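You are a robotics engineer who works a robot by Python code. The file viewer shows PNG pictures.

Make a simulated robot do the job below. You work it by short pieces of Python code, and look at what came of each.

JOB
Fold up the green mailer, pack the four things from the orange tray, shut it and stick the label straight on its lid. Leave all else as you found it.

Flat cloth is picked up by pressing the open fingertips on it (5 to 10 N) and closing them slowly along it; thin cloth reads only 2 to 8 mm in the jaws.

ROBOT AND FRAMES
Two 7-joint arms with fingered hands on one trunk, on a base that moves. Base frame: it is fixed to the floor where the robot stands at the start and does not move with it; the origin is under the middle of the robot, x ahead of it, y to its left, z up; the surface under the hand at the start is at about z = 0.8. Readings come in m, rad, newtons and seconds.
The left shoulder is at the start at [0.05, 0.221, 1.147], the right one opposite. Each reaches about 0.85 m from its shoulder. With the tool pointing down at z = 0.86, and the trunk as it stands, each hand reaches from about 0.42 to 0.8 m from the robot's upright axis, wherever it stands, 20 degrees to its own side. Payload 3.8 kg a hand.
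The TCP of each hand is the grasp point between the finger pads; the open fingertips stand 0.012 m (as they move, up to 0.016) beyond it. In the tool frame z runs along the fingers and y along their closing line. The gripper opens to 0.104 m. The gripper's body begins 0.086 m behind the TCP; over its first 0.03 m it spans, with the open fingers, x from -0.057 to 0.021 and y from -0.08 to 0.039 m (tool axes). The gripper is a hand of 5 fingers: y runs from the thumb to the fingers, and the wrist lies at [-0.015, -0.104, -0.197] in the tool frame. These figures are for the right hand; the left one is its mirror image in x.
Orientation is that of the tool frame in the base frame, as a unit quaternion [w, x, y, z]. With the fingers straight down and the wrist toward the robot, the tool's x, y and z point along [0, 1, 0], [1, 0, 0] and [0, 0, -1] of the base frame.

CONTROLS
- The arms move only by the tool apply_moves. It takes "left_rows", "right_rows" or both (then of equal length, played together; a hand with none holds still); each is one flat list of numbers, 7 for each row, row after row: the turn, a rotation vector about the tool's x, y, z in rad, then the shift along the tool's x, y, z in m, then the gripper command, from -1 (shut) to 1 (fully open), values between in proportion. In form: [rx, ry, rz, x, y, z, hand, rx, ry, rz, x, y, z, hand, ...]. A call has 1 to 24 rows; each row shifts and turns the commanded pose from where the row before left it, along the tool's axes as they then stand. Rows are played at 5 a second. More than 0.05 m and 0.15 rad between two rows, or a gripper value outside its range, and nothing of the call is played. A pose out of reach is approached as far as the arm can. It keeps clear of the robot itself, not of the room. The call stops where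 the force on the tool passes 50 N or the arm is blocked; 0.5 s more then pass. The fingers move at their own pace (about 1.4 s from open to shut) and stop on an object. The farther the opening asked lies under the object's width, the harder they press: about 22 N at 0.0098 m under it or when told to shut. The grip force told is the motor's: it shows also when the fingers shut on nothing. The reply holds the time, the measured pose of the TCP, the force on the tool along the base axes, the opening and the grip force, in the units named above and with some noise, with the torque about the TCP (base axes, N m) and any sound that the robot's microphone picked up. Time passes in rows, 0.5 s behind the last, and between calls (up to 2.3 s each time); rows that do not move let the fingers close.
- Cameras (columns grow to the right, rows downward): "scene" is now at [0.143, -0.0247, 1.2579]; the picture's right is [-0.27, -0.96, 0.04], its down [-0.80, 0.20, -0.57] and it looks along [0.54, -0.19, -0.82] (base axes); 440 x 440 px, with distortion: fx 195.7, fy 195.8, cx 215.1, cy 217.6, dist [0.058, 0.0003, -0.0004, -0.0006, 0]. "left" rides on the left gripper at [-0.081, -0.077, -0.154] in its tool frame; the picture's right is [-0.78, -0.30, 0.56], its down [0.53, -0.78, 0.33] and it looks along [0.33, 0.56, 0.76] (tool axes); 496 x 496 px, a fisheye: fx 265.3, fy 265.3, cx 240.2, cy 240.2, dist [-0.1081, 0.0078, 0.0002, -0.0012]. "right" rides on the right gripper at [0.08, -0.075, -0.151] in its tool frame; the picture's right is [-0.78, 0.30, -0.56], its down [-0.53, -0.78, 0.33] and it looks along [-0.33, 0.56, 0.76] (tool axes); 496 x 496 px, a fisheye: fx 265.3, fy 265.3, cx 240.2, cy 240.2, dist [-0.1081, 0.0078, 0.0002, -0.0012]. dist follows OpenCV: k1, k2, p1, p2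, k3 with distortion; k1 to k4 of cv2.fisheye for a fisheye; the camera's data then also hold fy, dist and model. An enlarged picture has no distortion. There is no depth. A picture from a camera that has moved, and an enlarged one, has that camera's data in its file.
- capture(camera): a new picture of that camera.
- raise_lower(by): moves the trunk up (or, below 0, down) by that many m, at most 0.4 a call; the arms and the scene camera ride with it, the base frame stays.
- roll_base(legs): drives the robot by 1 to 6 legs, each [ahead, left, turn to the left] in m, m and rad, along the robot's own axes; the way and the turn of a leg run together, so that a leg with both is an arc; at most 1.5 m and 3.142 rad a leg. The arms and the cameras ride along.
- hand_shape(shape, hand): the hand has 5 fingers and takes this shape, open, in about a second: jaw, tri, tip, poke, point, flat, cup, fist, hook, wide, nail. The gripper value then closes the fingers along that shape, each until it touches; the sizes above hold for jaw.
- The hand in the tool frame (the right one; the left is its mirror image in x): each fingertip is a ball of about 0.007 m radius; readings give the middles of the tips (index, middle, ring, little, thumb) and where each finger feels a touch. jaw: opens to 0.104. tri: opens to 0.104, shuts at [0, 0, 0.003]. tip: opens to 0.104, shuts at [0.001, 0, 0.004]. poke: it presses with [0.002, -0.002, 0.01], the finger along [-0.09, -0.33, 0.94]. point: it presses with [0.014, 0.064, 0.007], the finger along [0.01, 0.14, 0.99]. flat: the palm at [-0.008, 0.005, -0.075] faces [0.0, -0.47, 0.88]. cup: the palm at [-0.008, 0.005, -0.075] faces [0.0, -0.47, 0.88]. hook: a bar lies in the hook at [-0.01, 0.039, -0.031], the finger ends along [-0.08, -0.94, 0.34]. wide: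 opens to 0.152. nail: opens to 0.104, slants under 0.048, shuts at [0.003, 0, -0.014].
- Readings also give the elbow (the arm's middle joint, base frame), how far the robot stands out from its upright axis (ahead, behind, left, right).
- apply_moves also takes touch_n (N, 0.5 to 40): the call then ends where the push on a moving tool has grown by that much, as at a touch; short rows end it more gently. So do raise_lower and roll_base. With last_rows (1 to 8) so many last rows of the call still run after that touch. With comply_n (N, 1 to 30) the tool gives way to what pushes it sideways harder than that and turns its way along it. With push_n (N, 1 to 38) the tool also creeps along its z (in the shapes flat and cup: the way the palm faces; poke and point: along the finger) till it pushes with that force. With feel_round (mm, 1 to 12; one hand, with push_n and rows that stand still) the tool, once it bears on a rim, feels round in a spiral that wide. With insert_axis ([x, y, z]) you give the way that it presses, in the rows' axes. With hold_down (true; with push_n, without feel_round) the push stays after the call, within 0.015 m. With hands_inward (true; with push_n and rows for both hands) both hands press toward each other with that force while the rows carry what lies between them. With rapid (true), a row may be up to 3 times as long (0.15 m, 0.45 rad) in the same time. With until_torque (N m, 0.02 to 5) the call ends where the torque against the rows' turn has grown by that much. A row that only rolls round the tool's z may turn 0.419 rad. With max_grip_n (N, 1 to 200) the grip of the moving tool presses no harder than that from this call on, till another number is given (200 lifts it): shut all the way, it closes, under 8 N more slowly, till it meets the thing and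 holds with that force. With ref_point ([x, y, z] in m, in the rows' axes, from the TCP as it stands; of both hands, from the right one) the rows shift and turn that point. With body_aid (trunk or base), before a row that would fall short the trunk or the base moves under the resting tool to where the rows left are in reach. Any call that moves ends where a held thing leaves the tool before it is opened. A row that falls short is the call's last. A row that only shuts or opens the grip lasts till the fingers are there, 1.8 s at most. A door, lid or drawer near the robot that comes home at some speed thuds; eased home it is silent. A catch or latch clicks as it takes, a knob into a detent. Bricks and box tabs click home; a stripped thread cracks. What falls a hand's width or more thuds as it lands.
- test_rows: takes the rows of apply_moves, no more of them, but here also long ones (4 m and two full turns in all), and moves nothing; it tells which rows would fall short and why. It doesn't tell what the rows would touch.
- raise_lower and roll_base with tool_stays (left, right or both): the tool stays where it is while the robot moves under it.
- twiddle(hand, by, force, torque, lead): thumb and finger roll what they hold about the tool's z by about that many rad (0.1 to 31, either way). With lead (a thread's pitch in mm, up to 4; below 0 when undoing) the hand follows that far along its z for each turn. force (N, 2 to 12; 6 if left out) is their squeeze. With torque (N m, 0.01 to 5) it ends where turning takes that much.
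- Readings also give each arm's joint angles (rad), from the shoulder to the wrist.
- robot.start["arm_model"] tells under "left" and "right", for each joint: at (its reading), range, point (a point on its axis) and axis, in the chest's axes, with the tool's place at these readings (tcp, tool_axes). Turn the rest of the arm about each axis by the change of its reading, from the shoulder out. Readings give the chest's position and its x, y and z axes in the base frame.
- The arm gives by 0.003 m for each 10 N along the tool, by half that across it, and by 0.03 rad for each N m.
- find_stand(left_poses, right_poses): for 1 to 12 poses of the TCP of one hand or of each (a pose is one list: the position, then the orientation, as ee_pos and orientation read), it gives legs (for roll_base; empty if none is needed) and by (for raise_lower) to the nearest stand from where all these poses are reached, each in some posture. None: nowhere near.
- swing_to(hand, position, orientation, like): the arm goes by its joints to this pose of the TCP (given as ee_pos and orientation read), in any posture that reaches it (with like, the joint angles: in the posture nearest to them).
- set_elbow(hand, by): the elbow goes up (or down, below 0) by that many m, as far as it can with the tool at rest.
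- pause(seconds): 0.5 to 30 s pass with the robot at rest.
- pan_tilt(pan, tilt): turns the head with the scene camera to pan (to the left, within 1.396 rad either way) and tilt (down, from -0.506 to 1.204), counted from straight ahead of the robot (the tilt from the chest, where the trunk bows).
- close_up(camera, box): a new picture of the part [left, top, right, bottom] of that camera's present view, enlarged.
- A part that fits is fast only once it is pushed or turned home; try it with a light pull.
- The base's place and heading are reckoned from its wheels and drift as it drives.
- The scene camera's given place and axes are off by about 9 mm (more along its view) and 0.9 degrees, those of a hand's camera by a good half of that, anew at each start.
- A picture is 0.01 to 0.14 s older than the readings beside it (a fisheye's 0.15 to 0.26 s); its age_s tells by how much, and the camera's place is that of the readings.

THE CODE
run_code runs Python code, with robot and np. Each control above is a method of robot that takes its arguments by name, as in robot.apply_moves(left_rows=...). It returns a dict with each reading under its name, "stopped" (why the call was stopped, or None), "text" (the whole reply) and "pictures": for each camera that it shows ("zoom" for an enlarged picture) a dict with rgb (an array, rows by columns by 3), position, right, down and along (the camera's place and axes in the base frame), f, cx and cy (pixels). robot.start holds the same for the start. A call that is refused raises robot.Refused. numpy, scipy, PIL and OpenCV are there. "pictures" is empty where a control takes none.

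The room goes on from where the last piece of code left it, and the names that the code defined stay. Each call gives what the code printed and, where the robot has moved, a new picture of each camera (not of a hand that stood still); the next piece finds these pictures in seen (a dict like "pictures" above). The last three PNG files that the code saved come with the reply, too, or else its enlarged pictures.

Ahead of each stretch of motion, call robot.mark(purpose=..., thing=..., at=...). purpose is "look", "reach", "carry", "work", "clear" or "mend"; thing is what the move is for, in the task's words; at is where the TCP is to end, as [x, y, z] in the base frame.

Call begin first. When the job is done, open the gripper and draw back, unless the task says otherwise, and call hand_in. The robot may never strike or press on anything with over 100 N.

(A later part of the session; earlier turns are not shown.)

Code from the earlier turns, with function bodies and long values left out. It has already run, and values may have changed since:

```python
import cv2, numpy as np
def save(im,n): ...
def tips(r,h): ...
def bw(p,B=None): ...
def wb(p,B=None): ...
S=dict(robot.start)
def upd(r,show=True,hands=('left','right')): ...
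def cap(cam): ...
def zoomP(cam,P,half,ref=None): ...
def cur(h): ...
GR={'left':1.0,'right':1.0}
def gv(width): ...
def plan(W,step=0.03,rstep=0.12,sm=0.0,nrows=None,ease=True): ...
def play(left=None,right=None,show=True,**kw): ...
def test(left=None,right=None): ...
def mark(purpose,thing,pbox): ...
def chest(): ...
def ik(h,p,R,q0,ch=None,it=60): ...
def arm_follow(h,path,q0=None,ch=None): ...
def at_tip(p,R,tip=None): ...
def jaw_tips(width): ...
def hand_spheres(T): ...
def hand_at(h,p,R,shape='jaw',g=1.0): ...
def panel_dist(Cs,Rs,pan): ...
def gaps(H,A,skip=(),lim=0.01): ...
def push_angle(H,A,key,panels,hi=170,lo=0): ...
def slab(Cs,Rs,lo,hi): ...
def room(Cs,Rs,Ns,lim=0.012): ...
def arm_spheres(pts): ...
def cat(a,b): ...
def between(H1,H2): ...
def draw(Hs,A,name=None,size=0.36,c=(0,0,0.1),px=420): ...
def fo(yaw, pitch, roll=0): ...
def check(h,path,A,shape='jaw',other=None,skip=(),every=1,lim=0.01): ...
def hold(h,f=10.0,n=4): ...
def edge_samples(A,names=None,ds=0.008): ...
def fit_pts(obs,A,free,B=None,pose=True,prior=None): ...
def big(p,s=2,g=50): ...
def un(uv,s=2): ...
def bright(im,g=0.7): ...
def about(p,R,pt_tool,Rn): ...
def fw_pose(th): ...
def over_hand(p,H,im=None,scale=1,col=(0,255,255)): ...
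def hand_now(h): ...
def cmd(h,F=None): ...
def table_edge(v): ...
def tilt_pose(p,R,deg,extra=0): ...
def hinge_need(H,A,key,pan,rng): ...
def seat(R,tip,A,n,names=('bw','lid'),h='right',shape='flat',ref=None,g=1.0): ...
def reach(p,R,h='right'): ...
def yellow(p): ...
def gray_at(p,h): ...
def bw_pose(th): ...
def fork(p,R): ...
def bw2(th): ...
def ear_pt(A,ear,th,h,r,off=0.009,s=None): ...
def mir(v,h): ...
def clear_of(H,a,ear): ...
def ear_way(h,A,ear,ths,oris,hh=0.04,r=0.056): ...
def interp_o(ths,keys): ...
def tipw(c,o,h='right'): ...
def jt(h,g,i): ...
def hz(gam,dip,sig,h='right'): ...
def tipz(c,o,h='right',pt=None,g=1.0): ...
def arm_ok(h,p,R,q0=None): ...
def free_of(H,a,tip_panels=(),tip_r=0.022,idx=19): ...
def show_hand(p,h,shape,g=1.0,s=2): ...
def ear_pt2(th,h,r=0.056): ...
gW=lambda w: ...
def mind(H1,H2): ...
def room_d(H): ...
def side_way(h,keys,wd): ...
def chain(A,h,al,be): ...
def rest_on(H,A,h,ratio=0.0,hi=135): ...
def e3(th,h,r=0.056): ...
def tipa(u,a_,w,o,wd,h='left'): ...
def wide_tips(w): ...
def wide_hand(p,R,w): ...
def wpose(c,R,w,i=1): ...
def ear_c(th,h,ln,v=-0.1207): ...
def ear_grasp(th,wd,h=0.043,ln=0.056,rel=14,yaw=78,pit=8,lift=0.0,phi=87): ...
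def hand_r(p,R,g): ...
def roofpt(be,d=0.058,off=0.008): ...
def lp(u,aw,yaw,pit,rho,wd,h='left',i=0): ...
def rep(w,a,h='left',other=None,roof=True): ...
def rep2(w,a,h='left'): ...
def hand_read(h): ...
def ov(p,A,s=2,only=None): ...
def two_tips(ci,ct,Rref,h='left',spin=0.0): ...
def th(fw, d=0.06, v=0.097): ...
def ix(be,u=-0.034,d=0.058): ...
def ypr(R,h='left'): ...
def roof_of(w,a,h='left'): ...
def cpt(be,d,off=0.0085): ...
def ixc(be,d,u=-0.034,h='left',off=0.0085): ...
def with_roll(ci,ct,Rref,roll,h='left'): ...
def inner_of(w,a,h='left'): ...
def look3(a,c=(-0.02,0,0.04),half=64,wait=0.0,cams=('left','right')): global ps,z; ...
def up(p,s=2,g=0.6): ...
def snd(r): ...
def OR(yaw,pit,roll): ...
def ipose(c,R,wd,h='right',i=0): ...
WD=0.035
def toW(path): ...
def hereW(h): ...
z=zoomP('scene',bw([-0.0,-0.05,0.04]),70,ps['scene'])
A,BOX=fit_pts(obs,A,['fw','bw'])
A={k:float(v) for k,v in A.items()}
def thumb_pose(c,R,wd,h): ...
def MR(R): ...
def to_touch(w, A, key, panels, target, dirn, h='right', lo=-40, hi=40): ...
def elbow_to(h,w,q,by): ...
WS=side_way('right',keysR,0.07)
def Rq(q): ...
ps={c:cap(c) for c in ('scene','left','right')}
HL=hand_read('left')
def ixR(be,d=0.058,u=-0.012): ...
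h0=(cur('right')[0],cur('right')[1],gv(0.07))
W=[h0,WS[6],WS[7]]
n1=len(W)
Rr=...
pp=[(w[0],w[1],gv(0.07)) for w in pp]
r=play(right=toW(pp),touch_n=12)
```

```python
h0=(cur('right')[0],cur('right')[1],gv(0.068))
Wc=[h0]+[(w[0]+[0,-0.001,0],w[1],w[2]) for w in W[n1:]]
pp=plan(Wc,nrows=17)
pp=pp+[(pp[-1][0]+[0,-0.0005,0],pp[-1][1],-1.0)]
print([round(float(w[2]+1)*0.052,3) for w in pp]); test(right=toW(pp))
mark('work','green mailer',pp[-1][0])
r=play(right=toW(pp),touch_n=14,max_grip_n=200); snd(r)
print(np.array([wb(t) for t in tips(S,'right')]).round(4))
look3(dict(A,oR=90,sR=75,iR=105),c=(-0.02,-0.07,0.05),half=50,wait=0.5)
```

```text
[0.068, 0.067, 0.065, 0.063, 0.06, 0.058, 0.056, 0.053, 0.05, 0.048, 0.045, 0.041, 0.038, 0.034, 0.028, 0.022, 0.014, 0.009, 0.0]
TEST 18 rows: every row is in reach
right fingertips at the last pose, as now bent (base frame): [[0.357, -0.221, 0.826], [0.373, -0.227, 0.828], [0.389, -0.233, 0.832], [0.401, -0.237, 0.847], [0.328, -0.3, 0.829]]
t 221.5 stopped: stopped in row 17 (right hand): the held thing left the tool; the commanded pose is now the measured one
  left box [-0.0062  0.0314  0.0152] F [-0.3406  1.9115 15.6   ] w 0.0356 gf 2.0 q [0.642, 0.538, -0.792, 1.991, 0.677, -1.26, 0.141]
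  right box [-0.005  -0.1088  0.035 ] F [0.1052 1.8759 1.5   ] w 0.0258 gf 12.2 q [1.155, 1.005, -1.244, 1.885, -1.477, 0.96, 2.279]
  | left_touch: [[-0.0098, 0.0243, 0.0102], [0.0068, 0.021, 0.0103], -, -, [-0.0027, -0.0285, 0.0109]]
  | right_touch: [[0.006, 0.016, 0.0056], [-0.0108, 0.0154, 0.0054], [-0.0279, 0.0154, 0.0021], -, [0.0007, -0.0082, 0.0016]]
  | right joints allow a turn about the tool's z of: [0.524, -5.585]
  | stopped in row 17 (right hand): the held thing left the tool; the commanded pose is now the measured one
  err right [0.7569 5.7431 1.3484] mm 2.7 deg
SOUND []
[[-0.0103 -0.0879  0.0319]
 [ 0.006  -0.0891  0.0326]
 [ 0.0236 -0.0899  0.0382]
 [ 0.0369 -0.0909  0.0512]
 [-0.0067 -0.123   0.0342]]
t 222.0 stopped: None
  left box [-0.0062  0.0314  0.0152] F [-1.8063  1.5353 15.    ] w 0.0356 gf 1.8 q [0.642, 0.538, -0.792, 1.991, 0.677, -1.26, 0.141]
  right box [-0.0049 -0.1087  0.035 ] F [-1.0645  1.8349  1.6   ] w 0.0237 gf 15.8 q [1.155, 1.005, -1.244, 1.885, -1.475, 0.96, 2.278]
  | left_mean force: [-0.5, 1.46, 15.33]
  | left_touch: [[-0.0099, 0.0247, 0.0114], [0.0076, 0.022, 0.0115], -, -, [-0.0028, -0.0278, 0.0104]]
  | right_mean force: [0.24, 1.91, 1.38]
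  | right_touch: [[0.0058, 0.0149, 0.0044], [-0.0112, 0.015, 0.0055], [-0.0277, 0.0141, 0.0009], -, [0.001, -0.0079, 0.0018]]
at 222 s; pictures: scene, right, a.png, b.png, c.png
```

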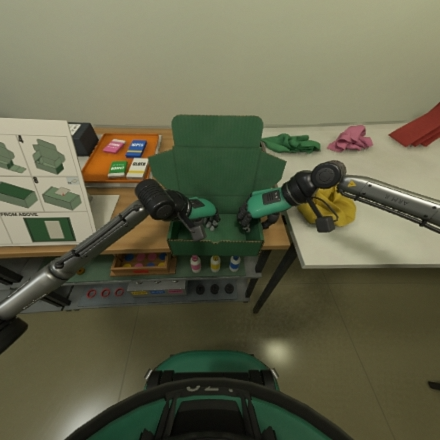

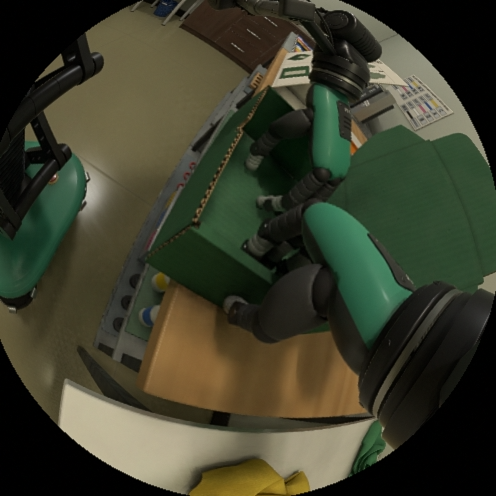

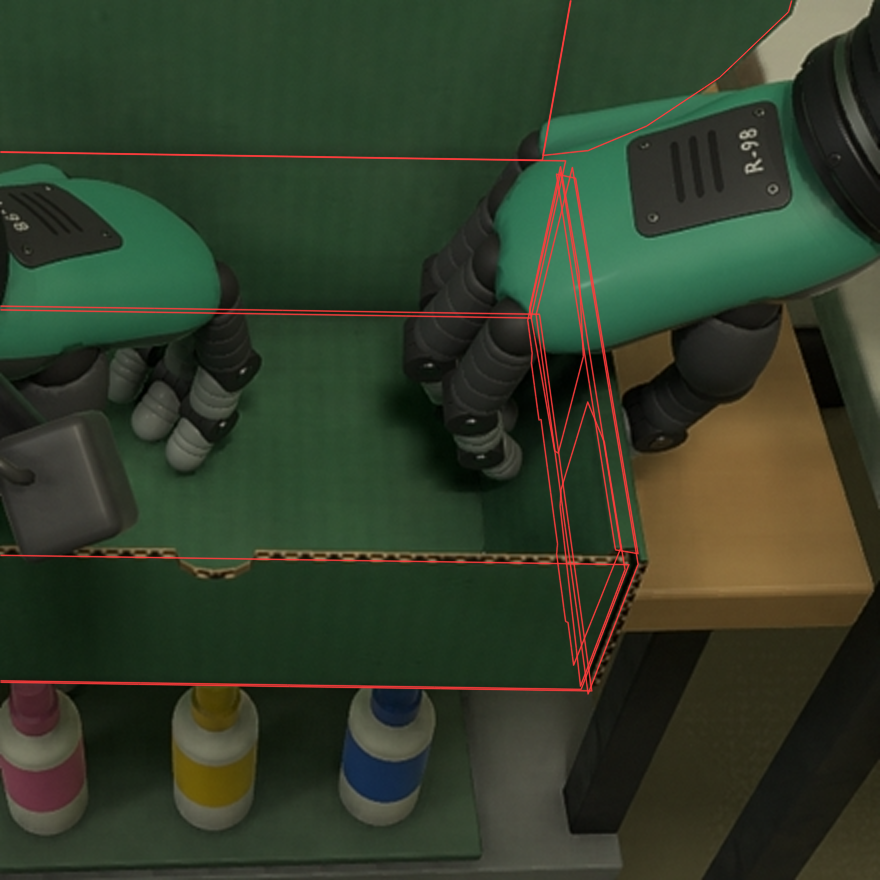

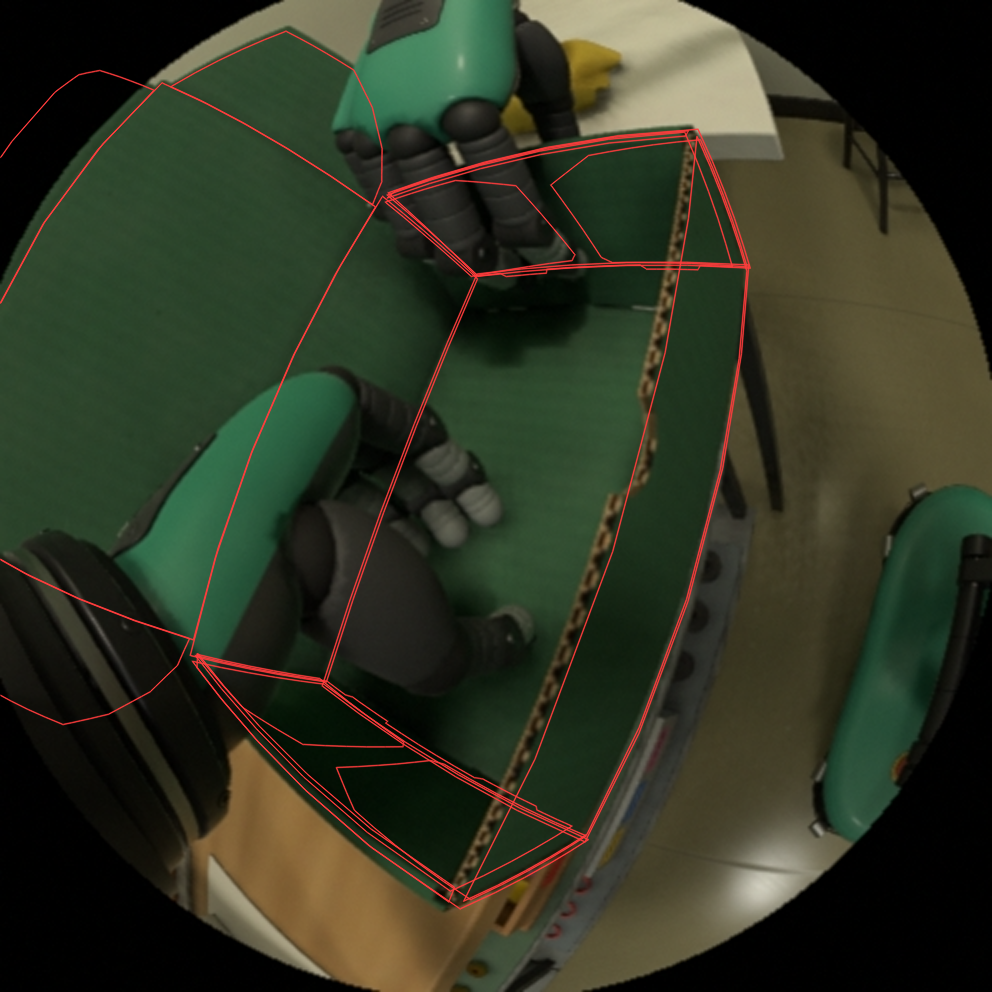

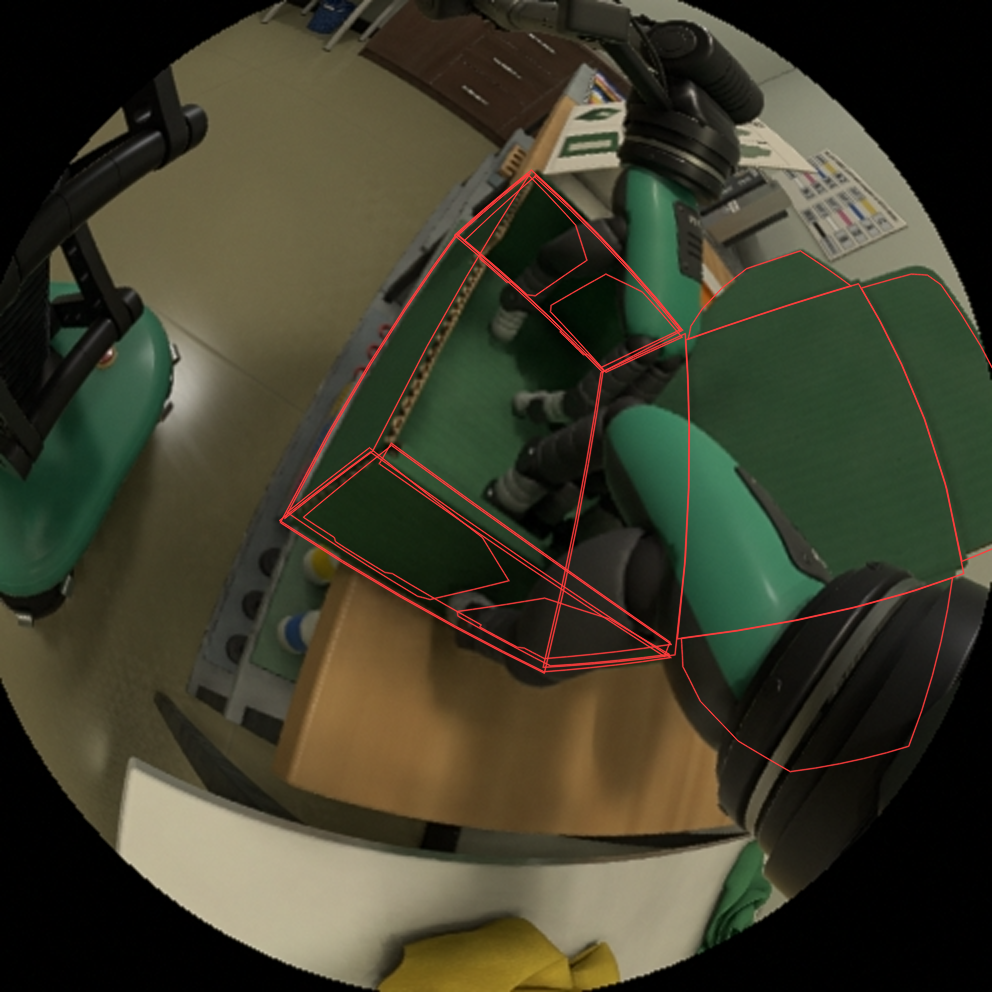

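```python
p_,R_=cur('right'); tgt=pp[-1]
pp=[(p_,R_,gv(0.012))]+[(p_+(tgt[0]-p_)*s,R_,-1.0) for s in (0.3,0.6,0.85,1.0)]+[(tgt[0],R_,-1.0)]*2
mark('work','green mailer',tgt[0])
r=play(right=toW(pp)); snd(r)
print(np.array([wb(t) for t in tips(S,'right')]).round(4))
upd(robot.pause(seconds=0.5))
pl=cap('left'); zl=zoomP('left',bw([-0.03,-0.11,0.03]),50,pl); save(up(zl),'a.png')
prr=cap('right'); zr=zoomP('right',bw([-0.065,-0.11,0.07]),45,prr); save(up(zr),'b.png')
zs=zoomP('scene',bw([-0.04,-0.108,0.03]),18); save(up(zs,g=0.5),'c.png')
```

```text
t 223.7 stopped: None
  left box [-0.0062  0.0306  0.0152] F [-1.3944  0.5153 15.6   ] w 0.0357 gf 1.9 q [0.642, 0.538, -0.792, 1.991, 0.679, -1.258, 0.141]
  right box [-0.0059 -0.1153  0.0354] F [ 1.2304 -1.4444  1.2   ] w 0.0154 gf 22.3 q [1.148, 1.023, -1.239, 1.888, -1.466, 0.956, 2.26]
  | left_mean force: [-1.01, 0.54, 15.18]
  | left_touch: [[-0.0097, 0.0239, 0.011], [0.0071, 0.0226, 0.011], -, -, [-0.0029, -0.0273, 0.0106]]
  | right_mean force: [2.31, 2.18, 2.66]
  | right_touch: [[0.0077, 0.0075, 0.0035], [-0.0115, 0.0088, 0.0038], -, [-0.0427, 0.0091, -0.0127], [0.0007, -0.0019, 0.0012]]
  | right joints allow a turn about the tool's z of: [0.524, -5.585]
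  err right [-0.0758 -0.7405  1.7484] mm 0.3 deg
SOUND []
[[-0.0117 -0.1024  0.0314]
 [ 0.006  -0.1016  0.0343]
 [ 0.0226 -0.1007  0.0391]
 [ 0.0355 -0.1031  0.052 ]
 [-0.0068 -0.1222  0.0343]]
t 224.3 stopped: None
  left box [-0.0062  0.0306  0.0152] F [-1.0949 -0.2265 15.7   ] w 0.0356 gf 1.5 q [0.642, 0.538, -0.792, 1.991, 0.679, -1.258, 0.141]
  right box [-0.0063 -0.1155  0.035 ] F [ 1.118  -1.1662  2.    ] w 0.0132 gf 22.2 q [1.148, 1.021, -1.241, 1.888, -1.464, 0.96, 2.26]
  | left_mean force: [-0.84, 1.32, 14.99]
  | left_touch: [[-0.01, 0.0237, 0.0107], [0.0068, 0.0219, 0.0107], -, -, [-0.0031, -0.0273, 0.0116]]
  | right_mean force: [0.67, -1.41, 1.87]
  | right_touch: [[0.0066, 0.0069, 0.0024], [-0.0111, 0.0079, 0.0036], [-0.0269, 0.008, -0.0004], [-0.043, 0.0092, -0.0119], [0.0011, -0.0018, 0.0014]]
at 224 s; pictures: scene, right, a.png, b.png, c.png
```

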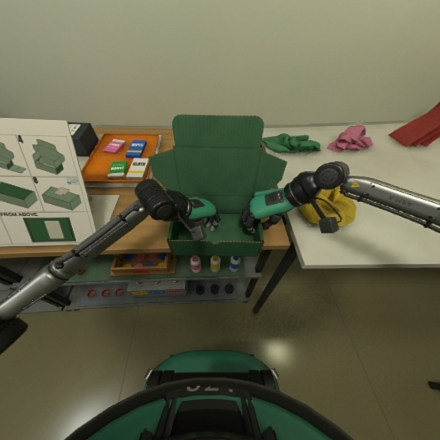

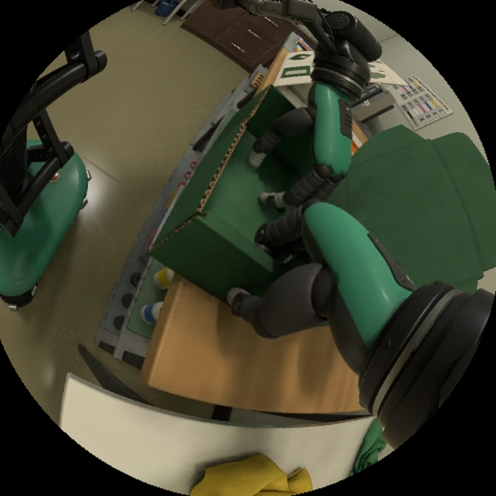

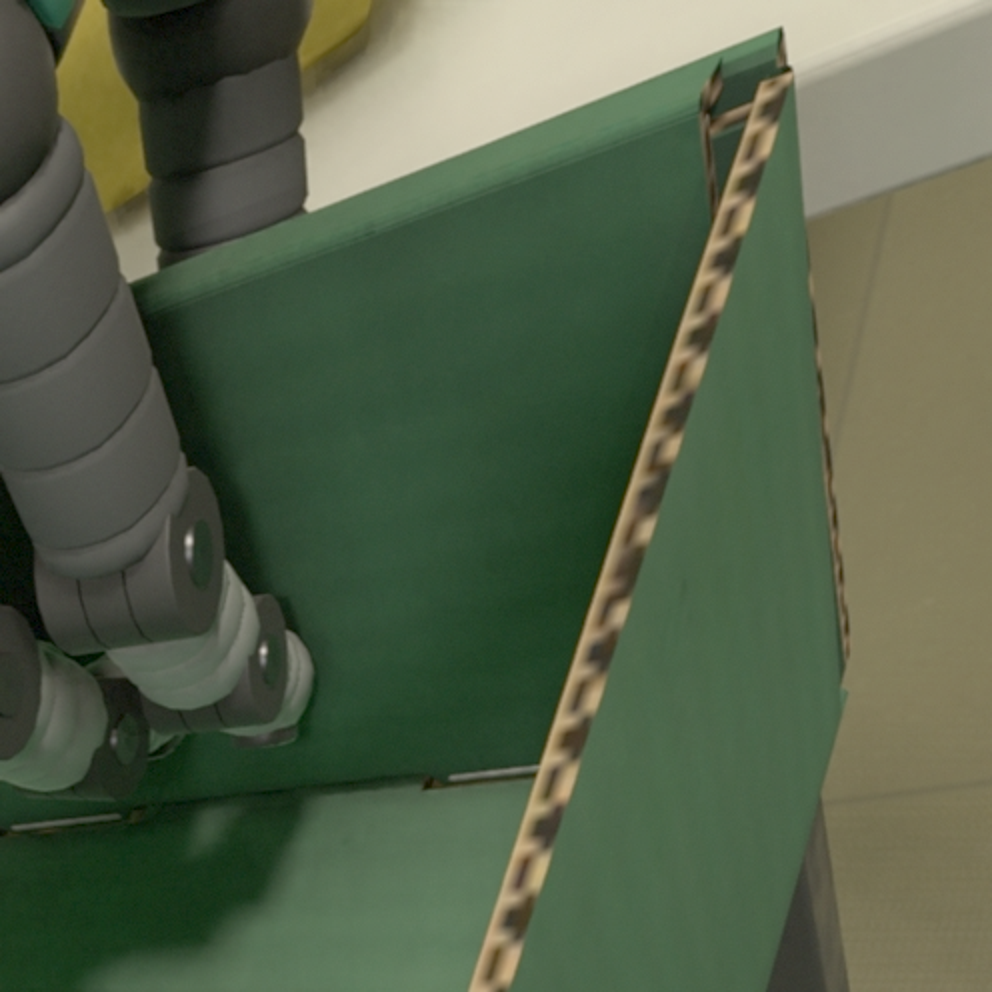

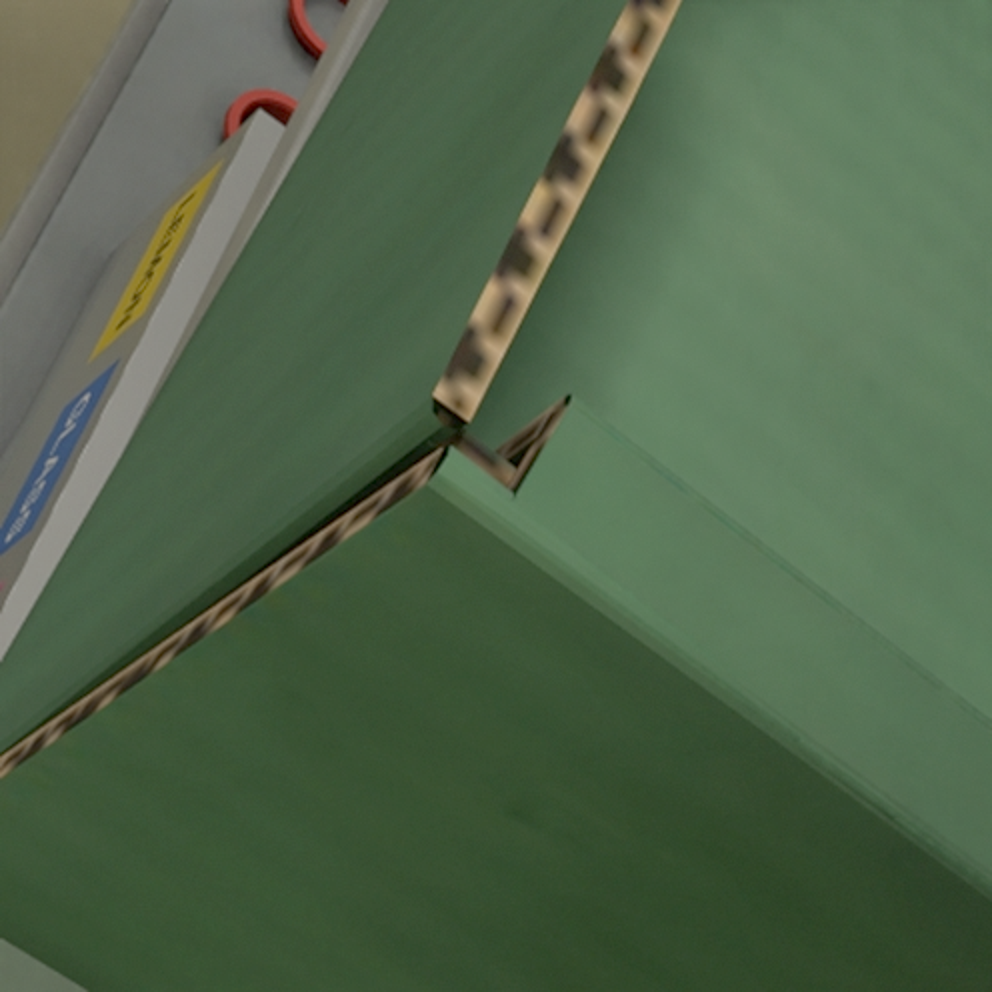

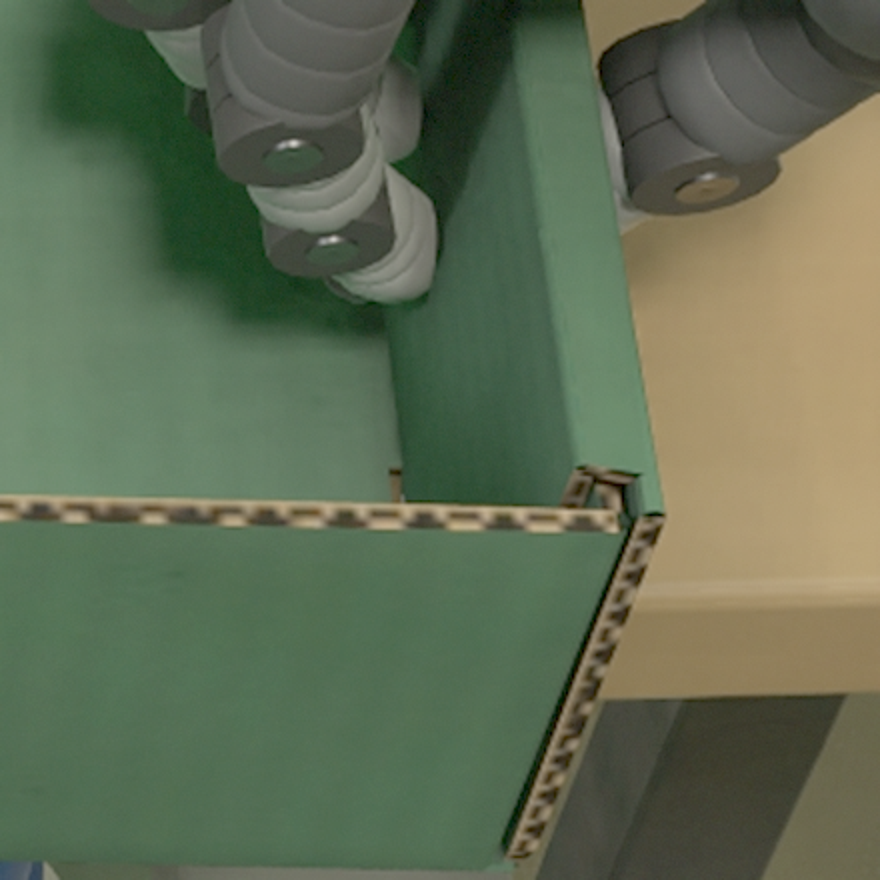

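```python
A.update(oR=90,sR=74,iR=106,efR=90,ebR=90)
DU=0.058
rp=cur('right'); lp0=cur('left'); cl=cmd('left',1.4*np.array([-0.8,1.3,15.]))
LP8=ipose((-0.058,-0.1095,0.091),MR(OR(2,18,-8)),WD,'left')
LP7=ipose((-0.050,-0.055,0.100),MR(OR(10,14,-6)),WD,'left')
Lrel=plan([(lp0[0],lp0[1],GR['left']),(lp0[0]+[0,-0.005,0.055],OR(-40,3,0),gv(WD)),(np.array([-0.035,-0.005,0.104]),OR(-25,9,3),gv(WD)),LP7],nrows=11,sm=0.02)
HRp=hand_read('right')
check('left',Lrel+plan([LP7,LP8],step=0.02)[1:],A,other=HRp)
s=np.r_[0,0,(1-np.cos(np.linspace(0,np.pi,10)))/2]
Lp=[cl]+[(w[0]+[DU*k,0,0],w[1],w[2]) for w,k in zip(Lrel,s)]
Rp=[(rp[0],rp[1],-1.0)]+[(rp[0]+[DU*k,0,0],rp[1],-1.0) for k in s]
print(len(Lp),len(Rp)); test(left=Lp+[(w[0]+[DU,0,0],w[1],w[2]) for w in plan([LP7,LP8],nrows=3)[1:]],right=Rp+[Rp[-1]]*3);
```

```text
0 [-0.006  0.031  0.015] ['base:middle -0.1'] ['bench:middle 1.9'] index-middle 50 [ 0.64  0.54 -0.79  1.99  0.68 -1.25  0.14] 
1 [-0.006  0.03   0.025] ['base:index 9.9'] ['bench:index 11.9'] index-middle 49 [ 0.65  0.54 -0.78  2.01  0.68 -1.27  0.16] 
2 [-0.006  0.028  0.045] [] [] index-ring 50 [ 0.66  0.53 -0.77  2.05  0.66 -1.31  0.22] 
3 [-0.006  0.026  0.065] [] [] index-middle 53 [ 0.68  0.52 -0.75  2.09  0.64 -1.36  0.27] 
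4 [-0.013  0.019  0.078] [] [] index-middle 51 [ 0.68  0.5  -0.77  2.14  0.54 -1.4   0.37] 
5 [-0.021  0.01   0.087] [] [] index-middle 48 [ 0.67  0.47 -0.8   2.2   0.43 -1.46  0.47] 
6 [-0.028  0.002  0.096] [] [] index-middle 46 [ 0.67  0.43 -0.84  2.24  0.32 -1.52  0.56] 
7 [-0.037 -0.007  0.103] [] [] index-middle 43 [ 0.67  0.39 -0.89  2.26  0.2  -1.59  0.64] 
8 [-0.047 -0.018  0.102] [] [] index-middle 37 [ 0.67  0.34 -0.96  2.27  0.07 -1.66  0.72] 
9 [-0.058 -0.029  0.101] [] [] index-index 29 [ 0.67  0.29 -1.04  2.26 -0.06 -1.73  0.79] 
10 [-0.068 -0.04   0.099] [] [] index-index 23 [ 0.67  0.23 -1.11  2.24 -0.18 -1.8   0.86] 
11 [-0.073 -0.045  0.098] [] [] index-index 22 [ 0.67  0.2  -1.15  2.23 -0.24 -1.83  0.89] 
12 [-0.075 -0.055  0.096] [] [] index-index 15 [ 0.68  0.16 -1.18  2.19 -0.28 -1.85  0.91] 
13 [-0.078 -0.074  0.093] [] [] index-palm 6 [ 0.69  0.08 -1.24  2.11 -0.36 -1.89  0.96] 
14 [-0.081 -0.094  0.089] ['sR:index 7.6', 'iR:index 7.4'] [] middle-palm 2 [ 0.7   0.   -1.29  2.02 -0.42 -1.92  1.01] 
15 [-0.082 -0.103  0.088] ['efR:index 9.1', 'oR:index 6.3', 'sR:index 1.6', 'iR:index 2.5'] [] middle-palm 1 [ 0.7  -0.04 -1.31  1.98 -0.45 -1.94  1.03] 
13 13
TEST 15 rows: every row is in reach
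left fingertips at the last pose, as now bent (base frame): [[0.351, -0.256, 0.887], [0.358, -0.241, 0.89], [0.364, -0.226, 0.895], [0.366, -0.214, 0.909], [0.312, -0.233, 0.875]]
right fingertips at the last pose, as now bent (base frame): [[0.396, -0.27, 0.83], [0.413, -0.276, 0.832], [0.428, -0.282, 0.836], [0.441, -0.289, 0.85], [0.394, -0.29, 0.832]]
at 224 s; pictures: scene
```

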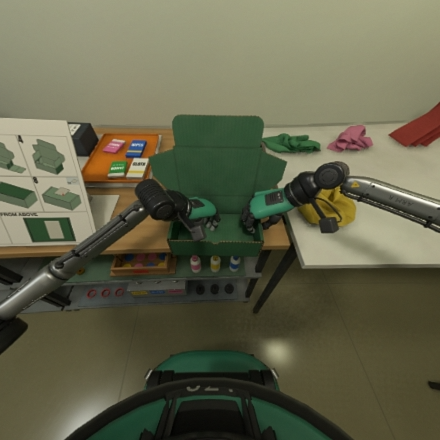

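```python
mark('carry','green mailer',Rp[-1][0])
r=play(left=Lp,right=Rp); snd(r)
d=cur('right')[0]-rp[0]; print(d)
BOX=dict(BOX,o=bw([d[0],d[1],0]))
r=hold('right',20,5); snd(r)
print(np.array([wb(t) for t in tips(S,'right')]).round(4))
look3(A,c=(0.0,0.0,0.05),half=64)
```

```text
t 227.9 stopped: None
  left box [-0.0164 -0.0433  0.094 ] F [0.4636 0.1872 0.    ] w 0.0372 gf 0.2 q [0.717, 0.183, -1.054, 2.086, -0.164, -1.716, 0.84]
  right box [ 0.0508 -0.116   0.036 ] F [-2.7621 -1.439   4.4   ] w 0.0106 gf 22.0 q [1.196, 0.874, -1.218, 1.634, -1.414, 1.035, 2.147]
  | right_touch: [[0.0053, 0.0078, 0.0043], [-0.0098, 0.0081, 0.0034], -, [-0.0425, 0.0052, -0.0117], [0.0007, -0.0016, 0.0015]]
  | left joints allow a turn about the tool's z of: [4.363, -0.698]
  | right joints allow a turn about the tool's z of: [0.524, -2.967]
  err left [-0.938   1.9225 -4.2166] mm 0.5 deg
  err right [-0.8783 -0.4424  1.    ] mm 0.3 deg
SOUND []
[ 0.0571 -0.0004  0.001 ]
t 229.1 stopped: None
  left box [-0.0743 -0.0424  0.0953] F [-0.4458  0.0357 -0.2   ] w 0.0372 gf 0.1 q [0.716, 0.183, -1.054, 2.084, -0.164, -1.714, 0.841]
  right box [-0.0061 -0.1152  0.032 ] F [-5.5011 -4.2706 18.9   ] w 0.011 gf 22.2 q [1.19, 0.869, -1.216, 1.627, -1.414, 1.028, 2.138]
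  | left_mean force: [-0.01, 0.09, 0.06]
  | right_mean force: [-4.46, -1.32, 14.93]
  | right_touch: [[0.0047, 0.008, 0.0036], [-0.0103, 0.0071, 0.0018], [-0.0276, 0.0058, -0.001], [-0.0432, 0.0044, -0.0123], [0.0011, -0.0022, 0.0008]]
  | right joints allow a turn about the tool's z of: [0.524, -2.793]
SOUND []
[[-0.0099 -0.1032  0.0279]
 [ 0.0054 -0.1035  0.0321]
 [ 0.0211 -0.1046  0.0366]
 [ 0.0351 -0.1067  0.0481]
 [-0.007  -0.1217  0.0307]]
at 229 s; pictures: scene, right, left, a.png, b.png, c.png
```

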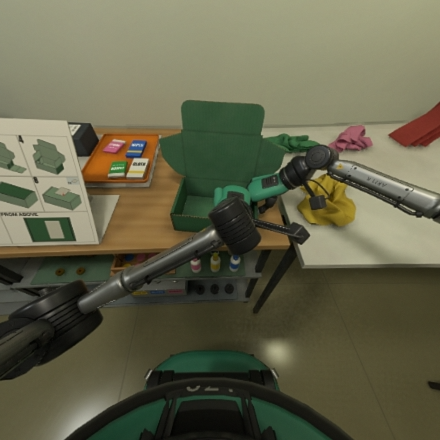

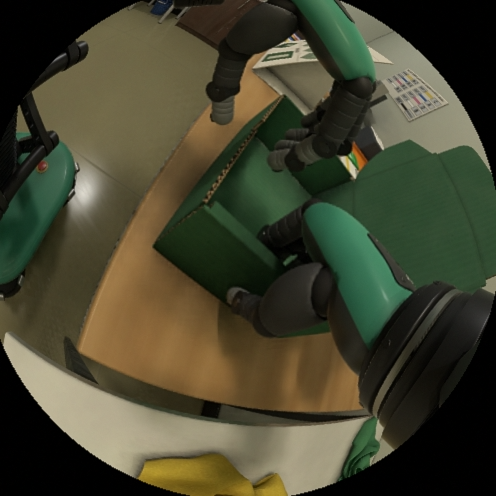

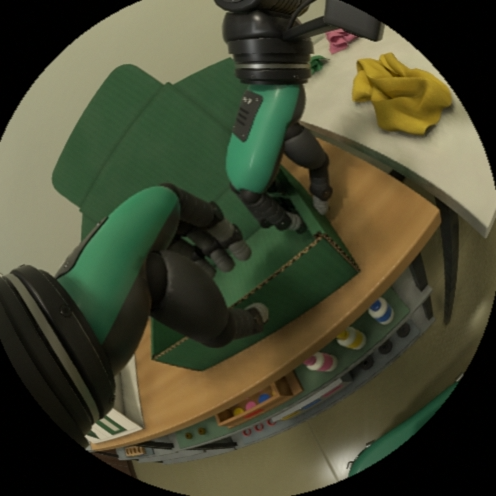

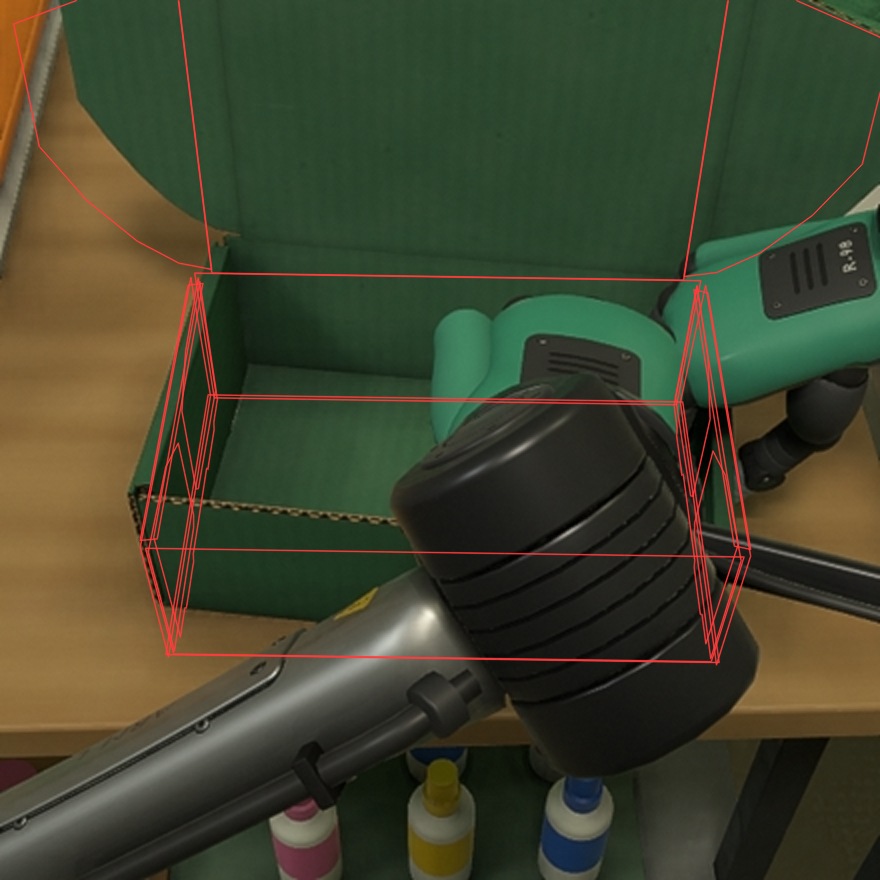

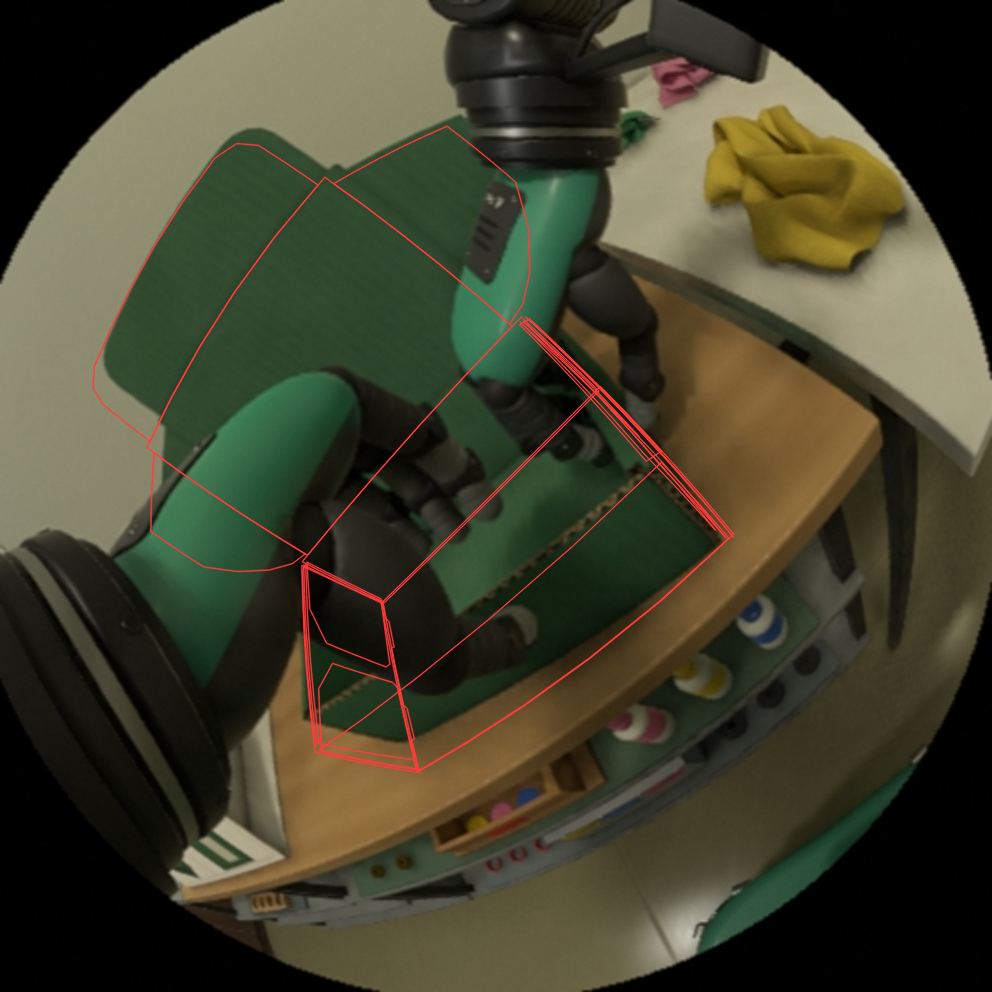

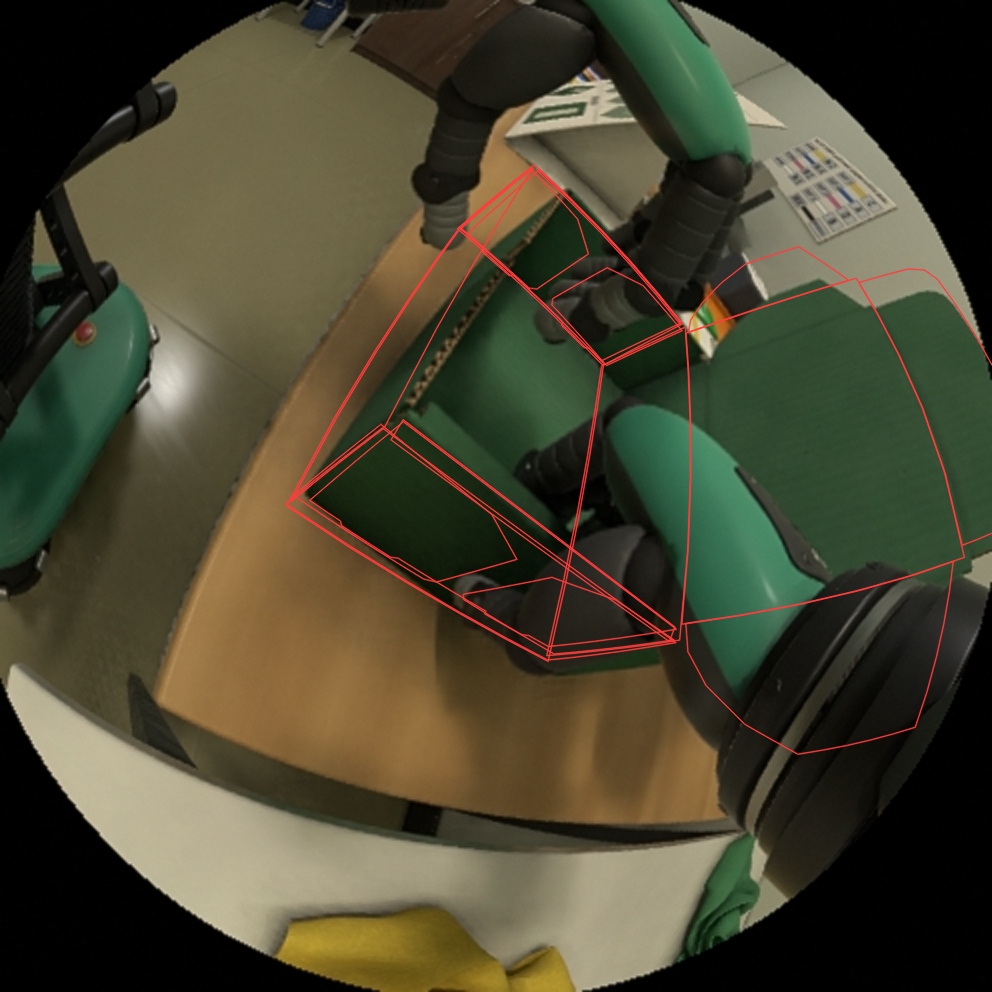

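```python
pl=ps['left']; prr=ps['right']
obs=[(z,un((138,495)),'fw',(-0.1495,0.1135)),(z,un((165,607)),'fw',(-0.0765,0.1135)),(z,un((247,364)),'base',(0.0745,0.108)),
     (pl,un((641,470)),'fw',(-0.1495,-0.1135)),(pl,un((721,539)),'oR',(-0.076,-0.1175)),(pl,un((312,716)),'fw',(-0.1495,0.1135)),
     (prr,un((412,408)),'fw',(-0.1495,-0.1135)),(prr,un((305,493)),'oR',(-0.076,-0.1175)),(prr,un((565,192)),'fw',(-0.1495,0.1135))]
A,BOX=fit_pts(obs,A,['fw']); A={k:float(v) for k,v in A.items()}; print(A,BOX)
print(np.array([wb(t) for t in tips(S,'right')]).round(4))
zl=zoomP('left',bw([-0.065,-0.11,0.075]),40,pl); save(up(zl),'a.png')
zr=zoomP('right',bw([-0.065,-0.11,0.075]),40,prr); save(up(zr),'b.png')
save(ov(pl,A),'c.png')
```

```text
fit [13.6 -0.3 -5.4] {'fw': 90.8} res mm [0.5 1.3 1.1 0.7 2.2 1.7 3.4 2.1 1.2]
{'fw': 90.80487486877821, 'bw': 87.0, 'wR': 4.0, 'lid': -5.0, 'ebR': 90.0, 'efR': 90.0, 'ebL': 90.0, 'efL': 90.0, 'oL': 90.36614095948251, 'sL': 80.0, 'iL': 100.0, 'oR': 90.0, 'sR': 74.0, 'iR': 106.0} {'o': array([ 0.4587, -0.1835,  0.8   ]), 'yaw': np.float64(-0.4781882123617551)}
[[-0.0137 -0.1046  0.0279]
 [ 0.0016 -0.1035  0.0321]
 [ 0.0174 -0.1032  0.0366]
 [ 0.0315 -0.1039  0.0481]
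 [-0.009  -0.1228  0.0307]]
at 229 s; pictures: a.png, b.png, c.png
```

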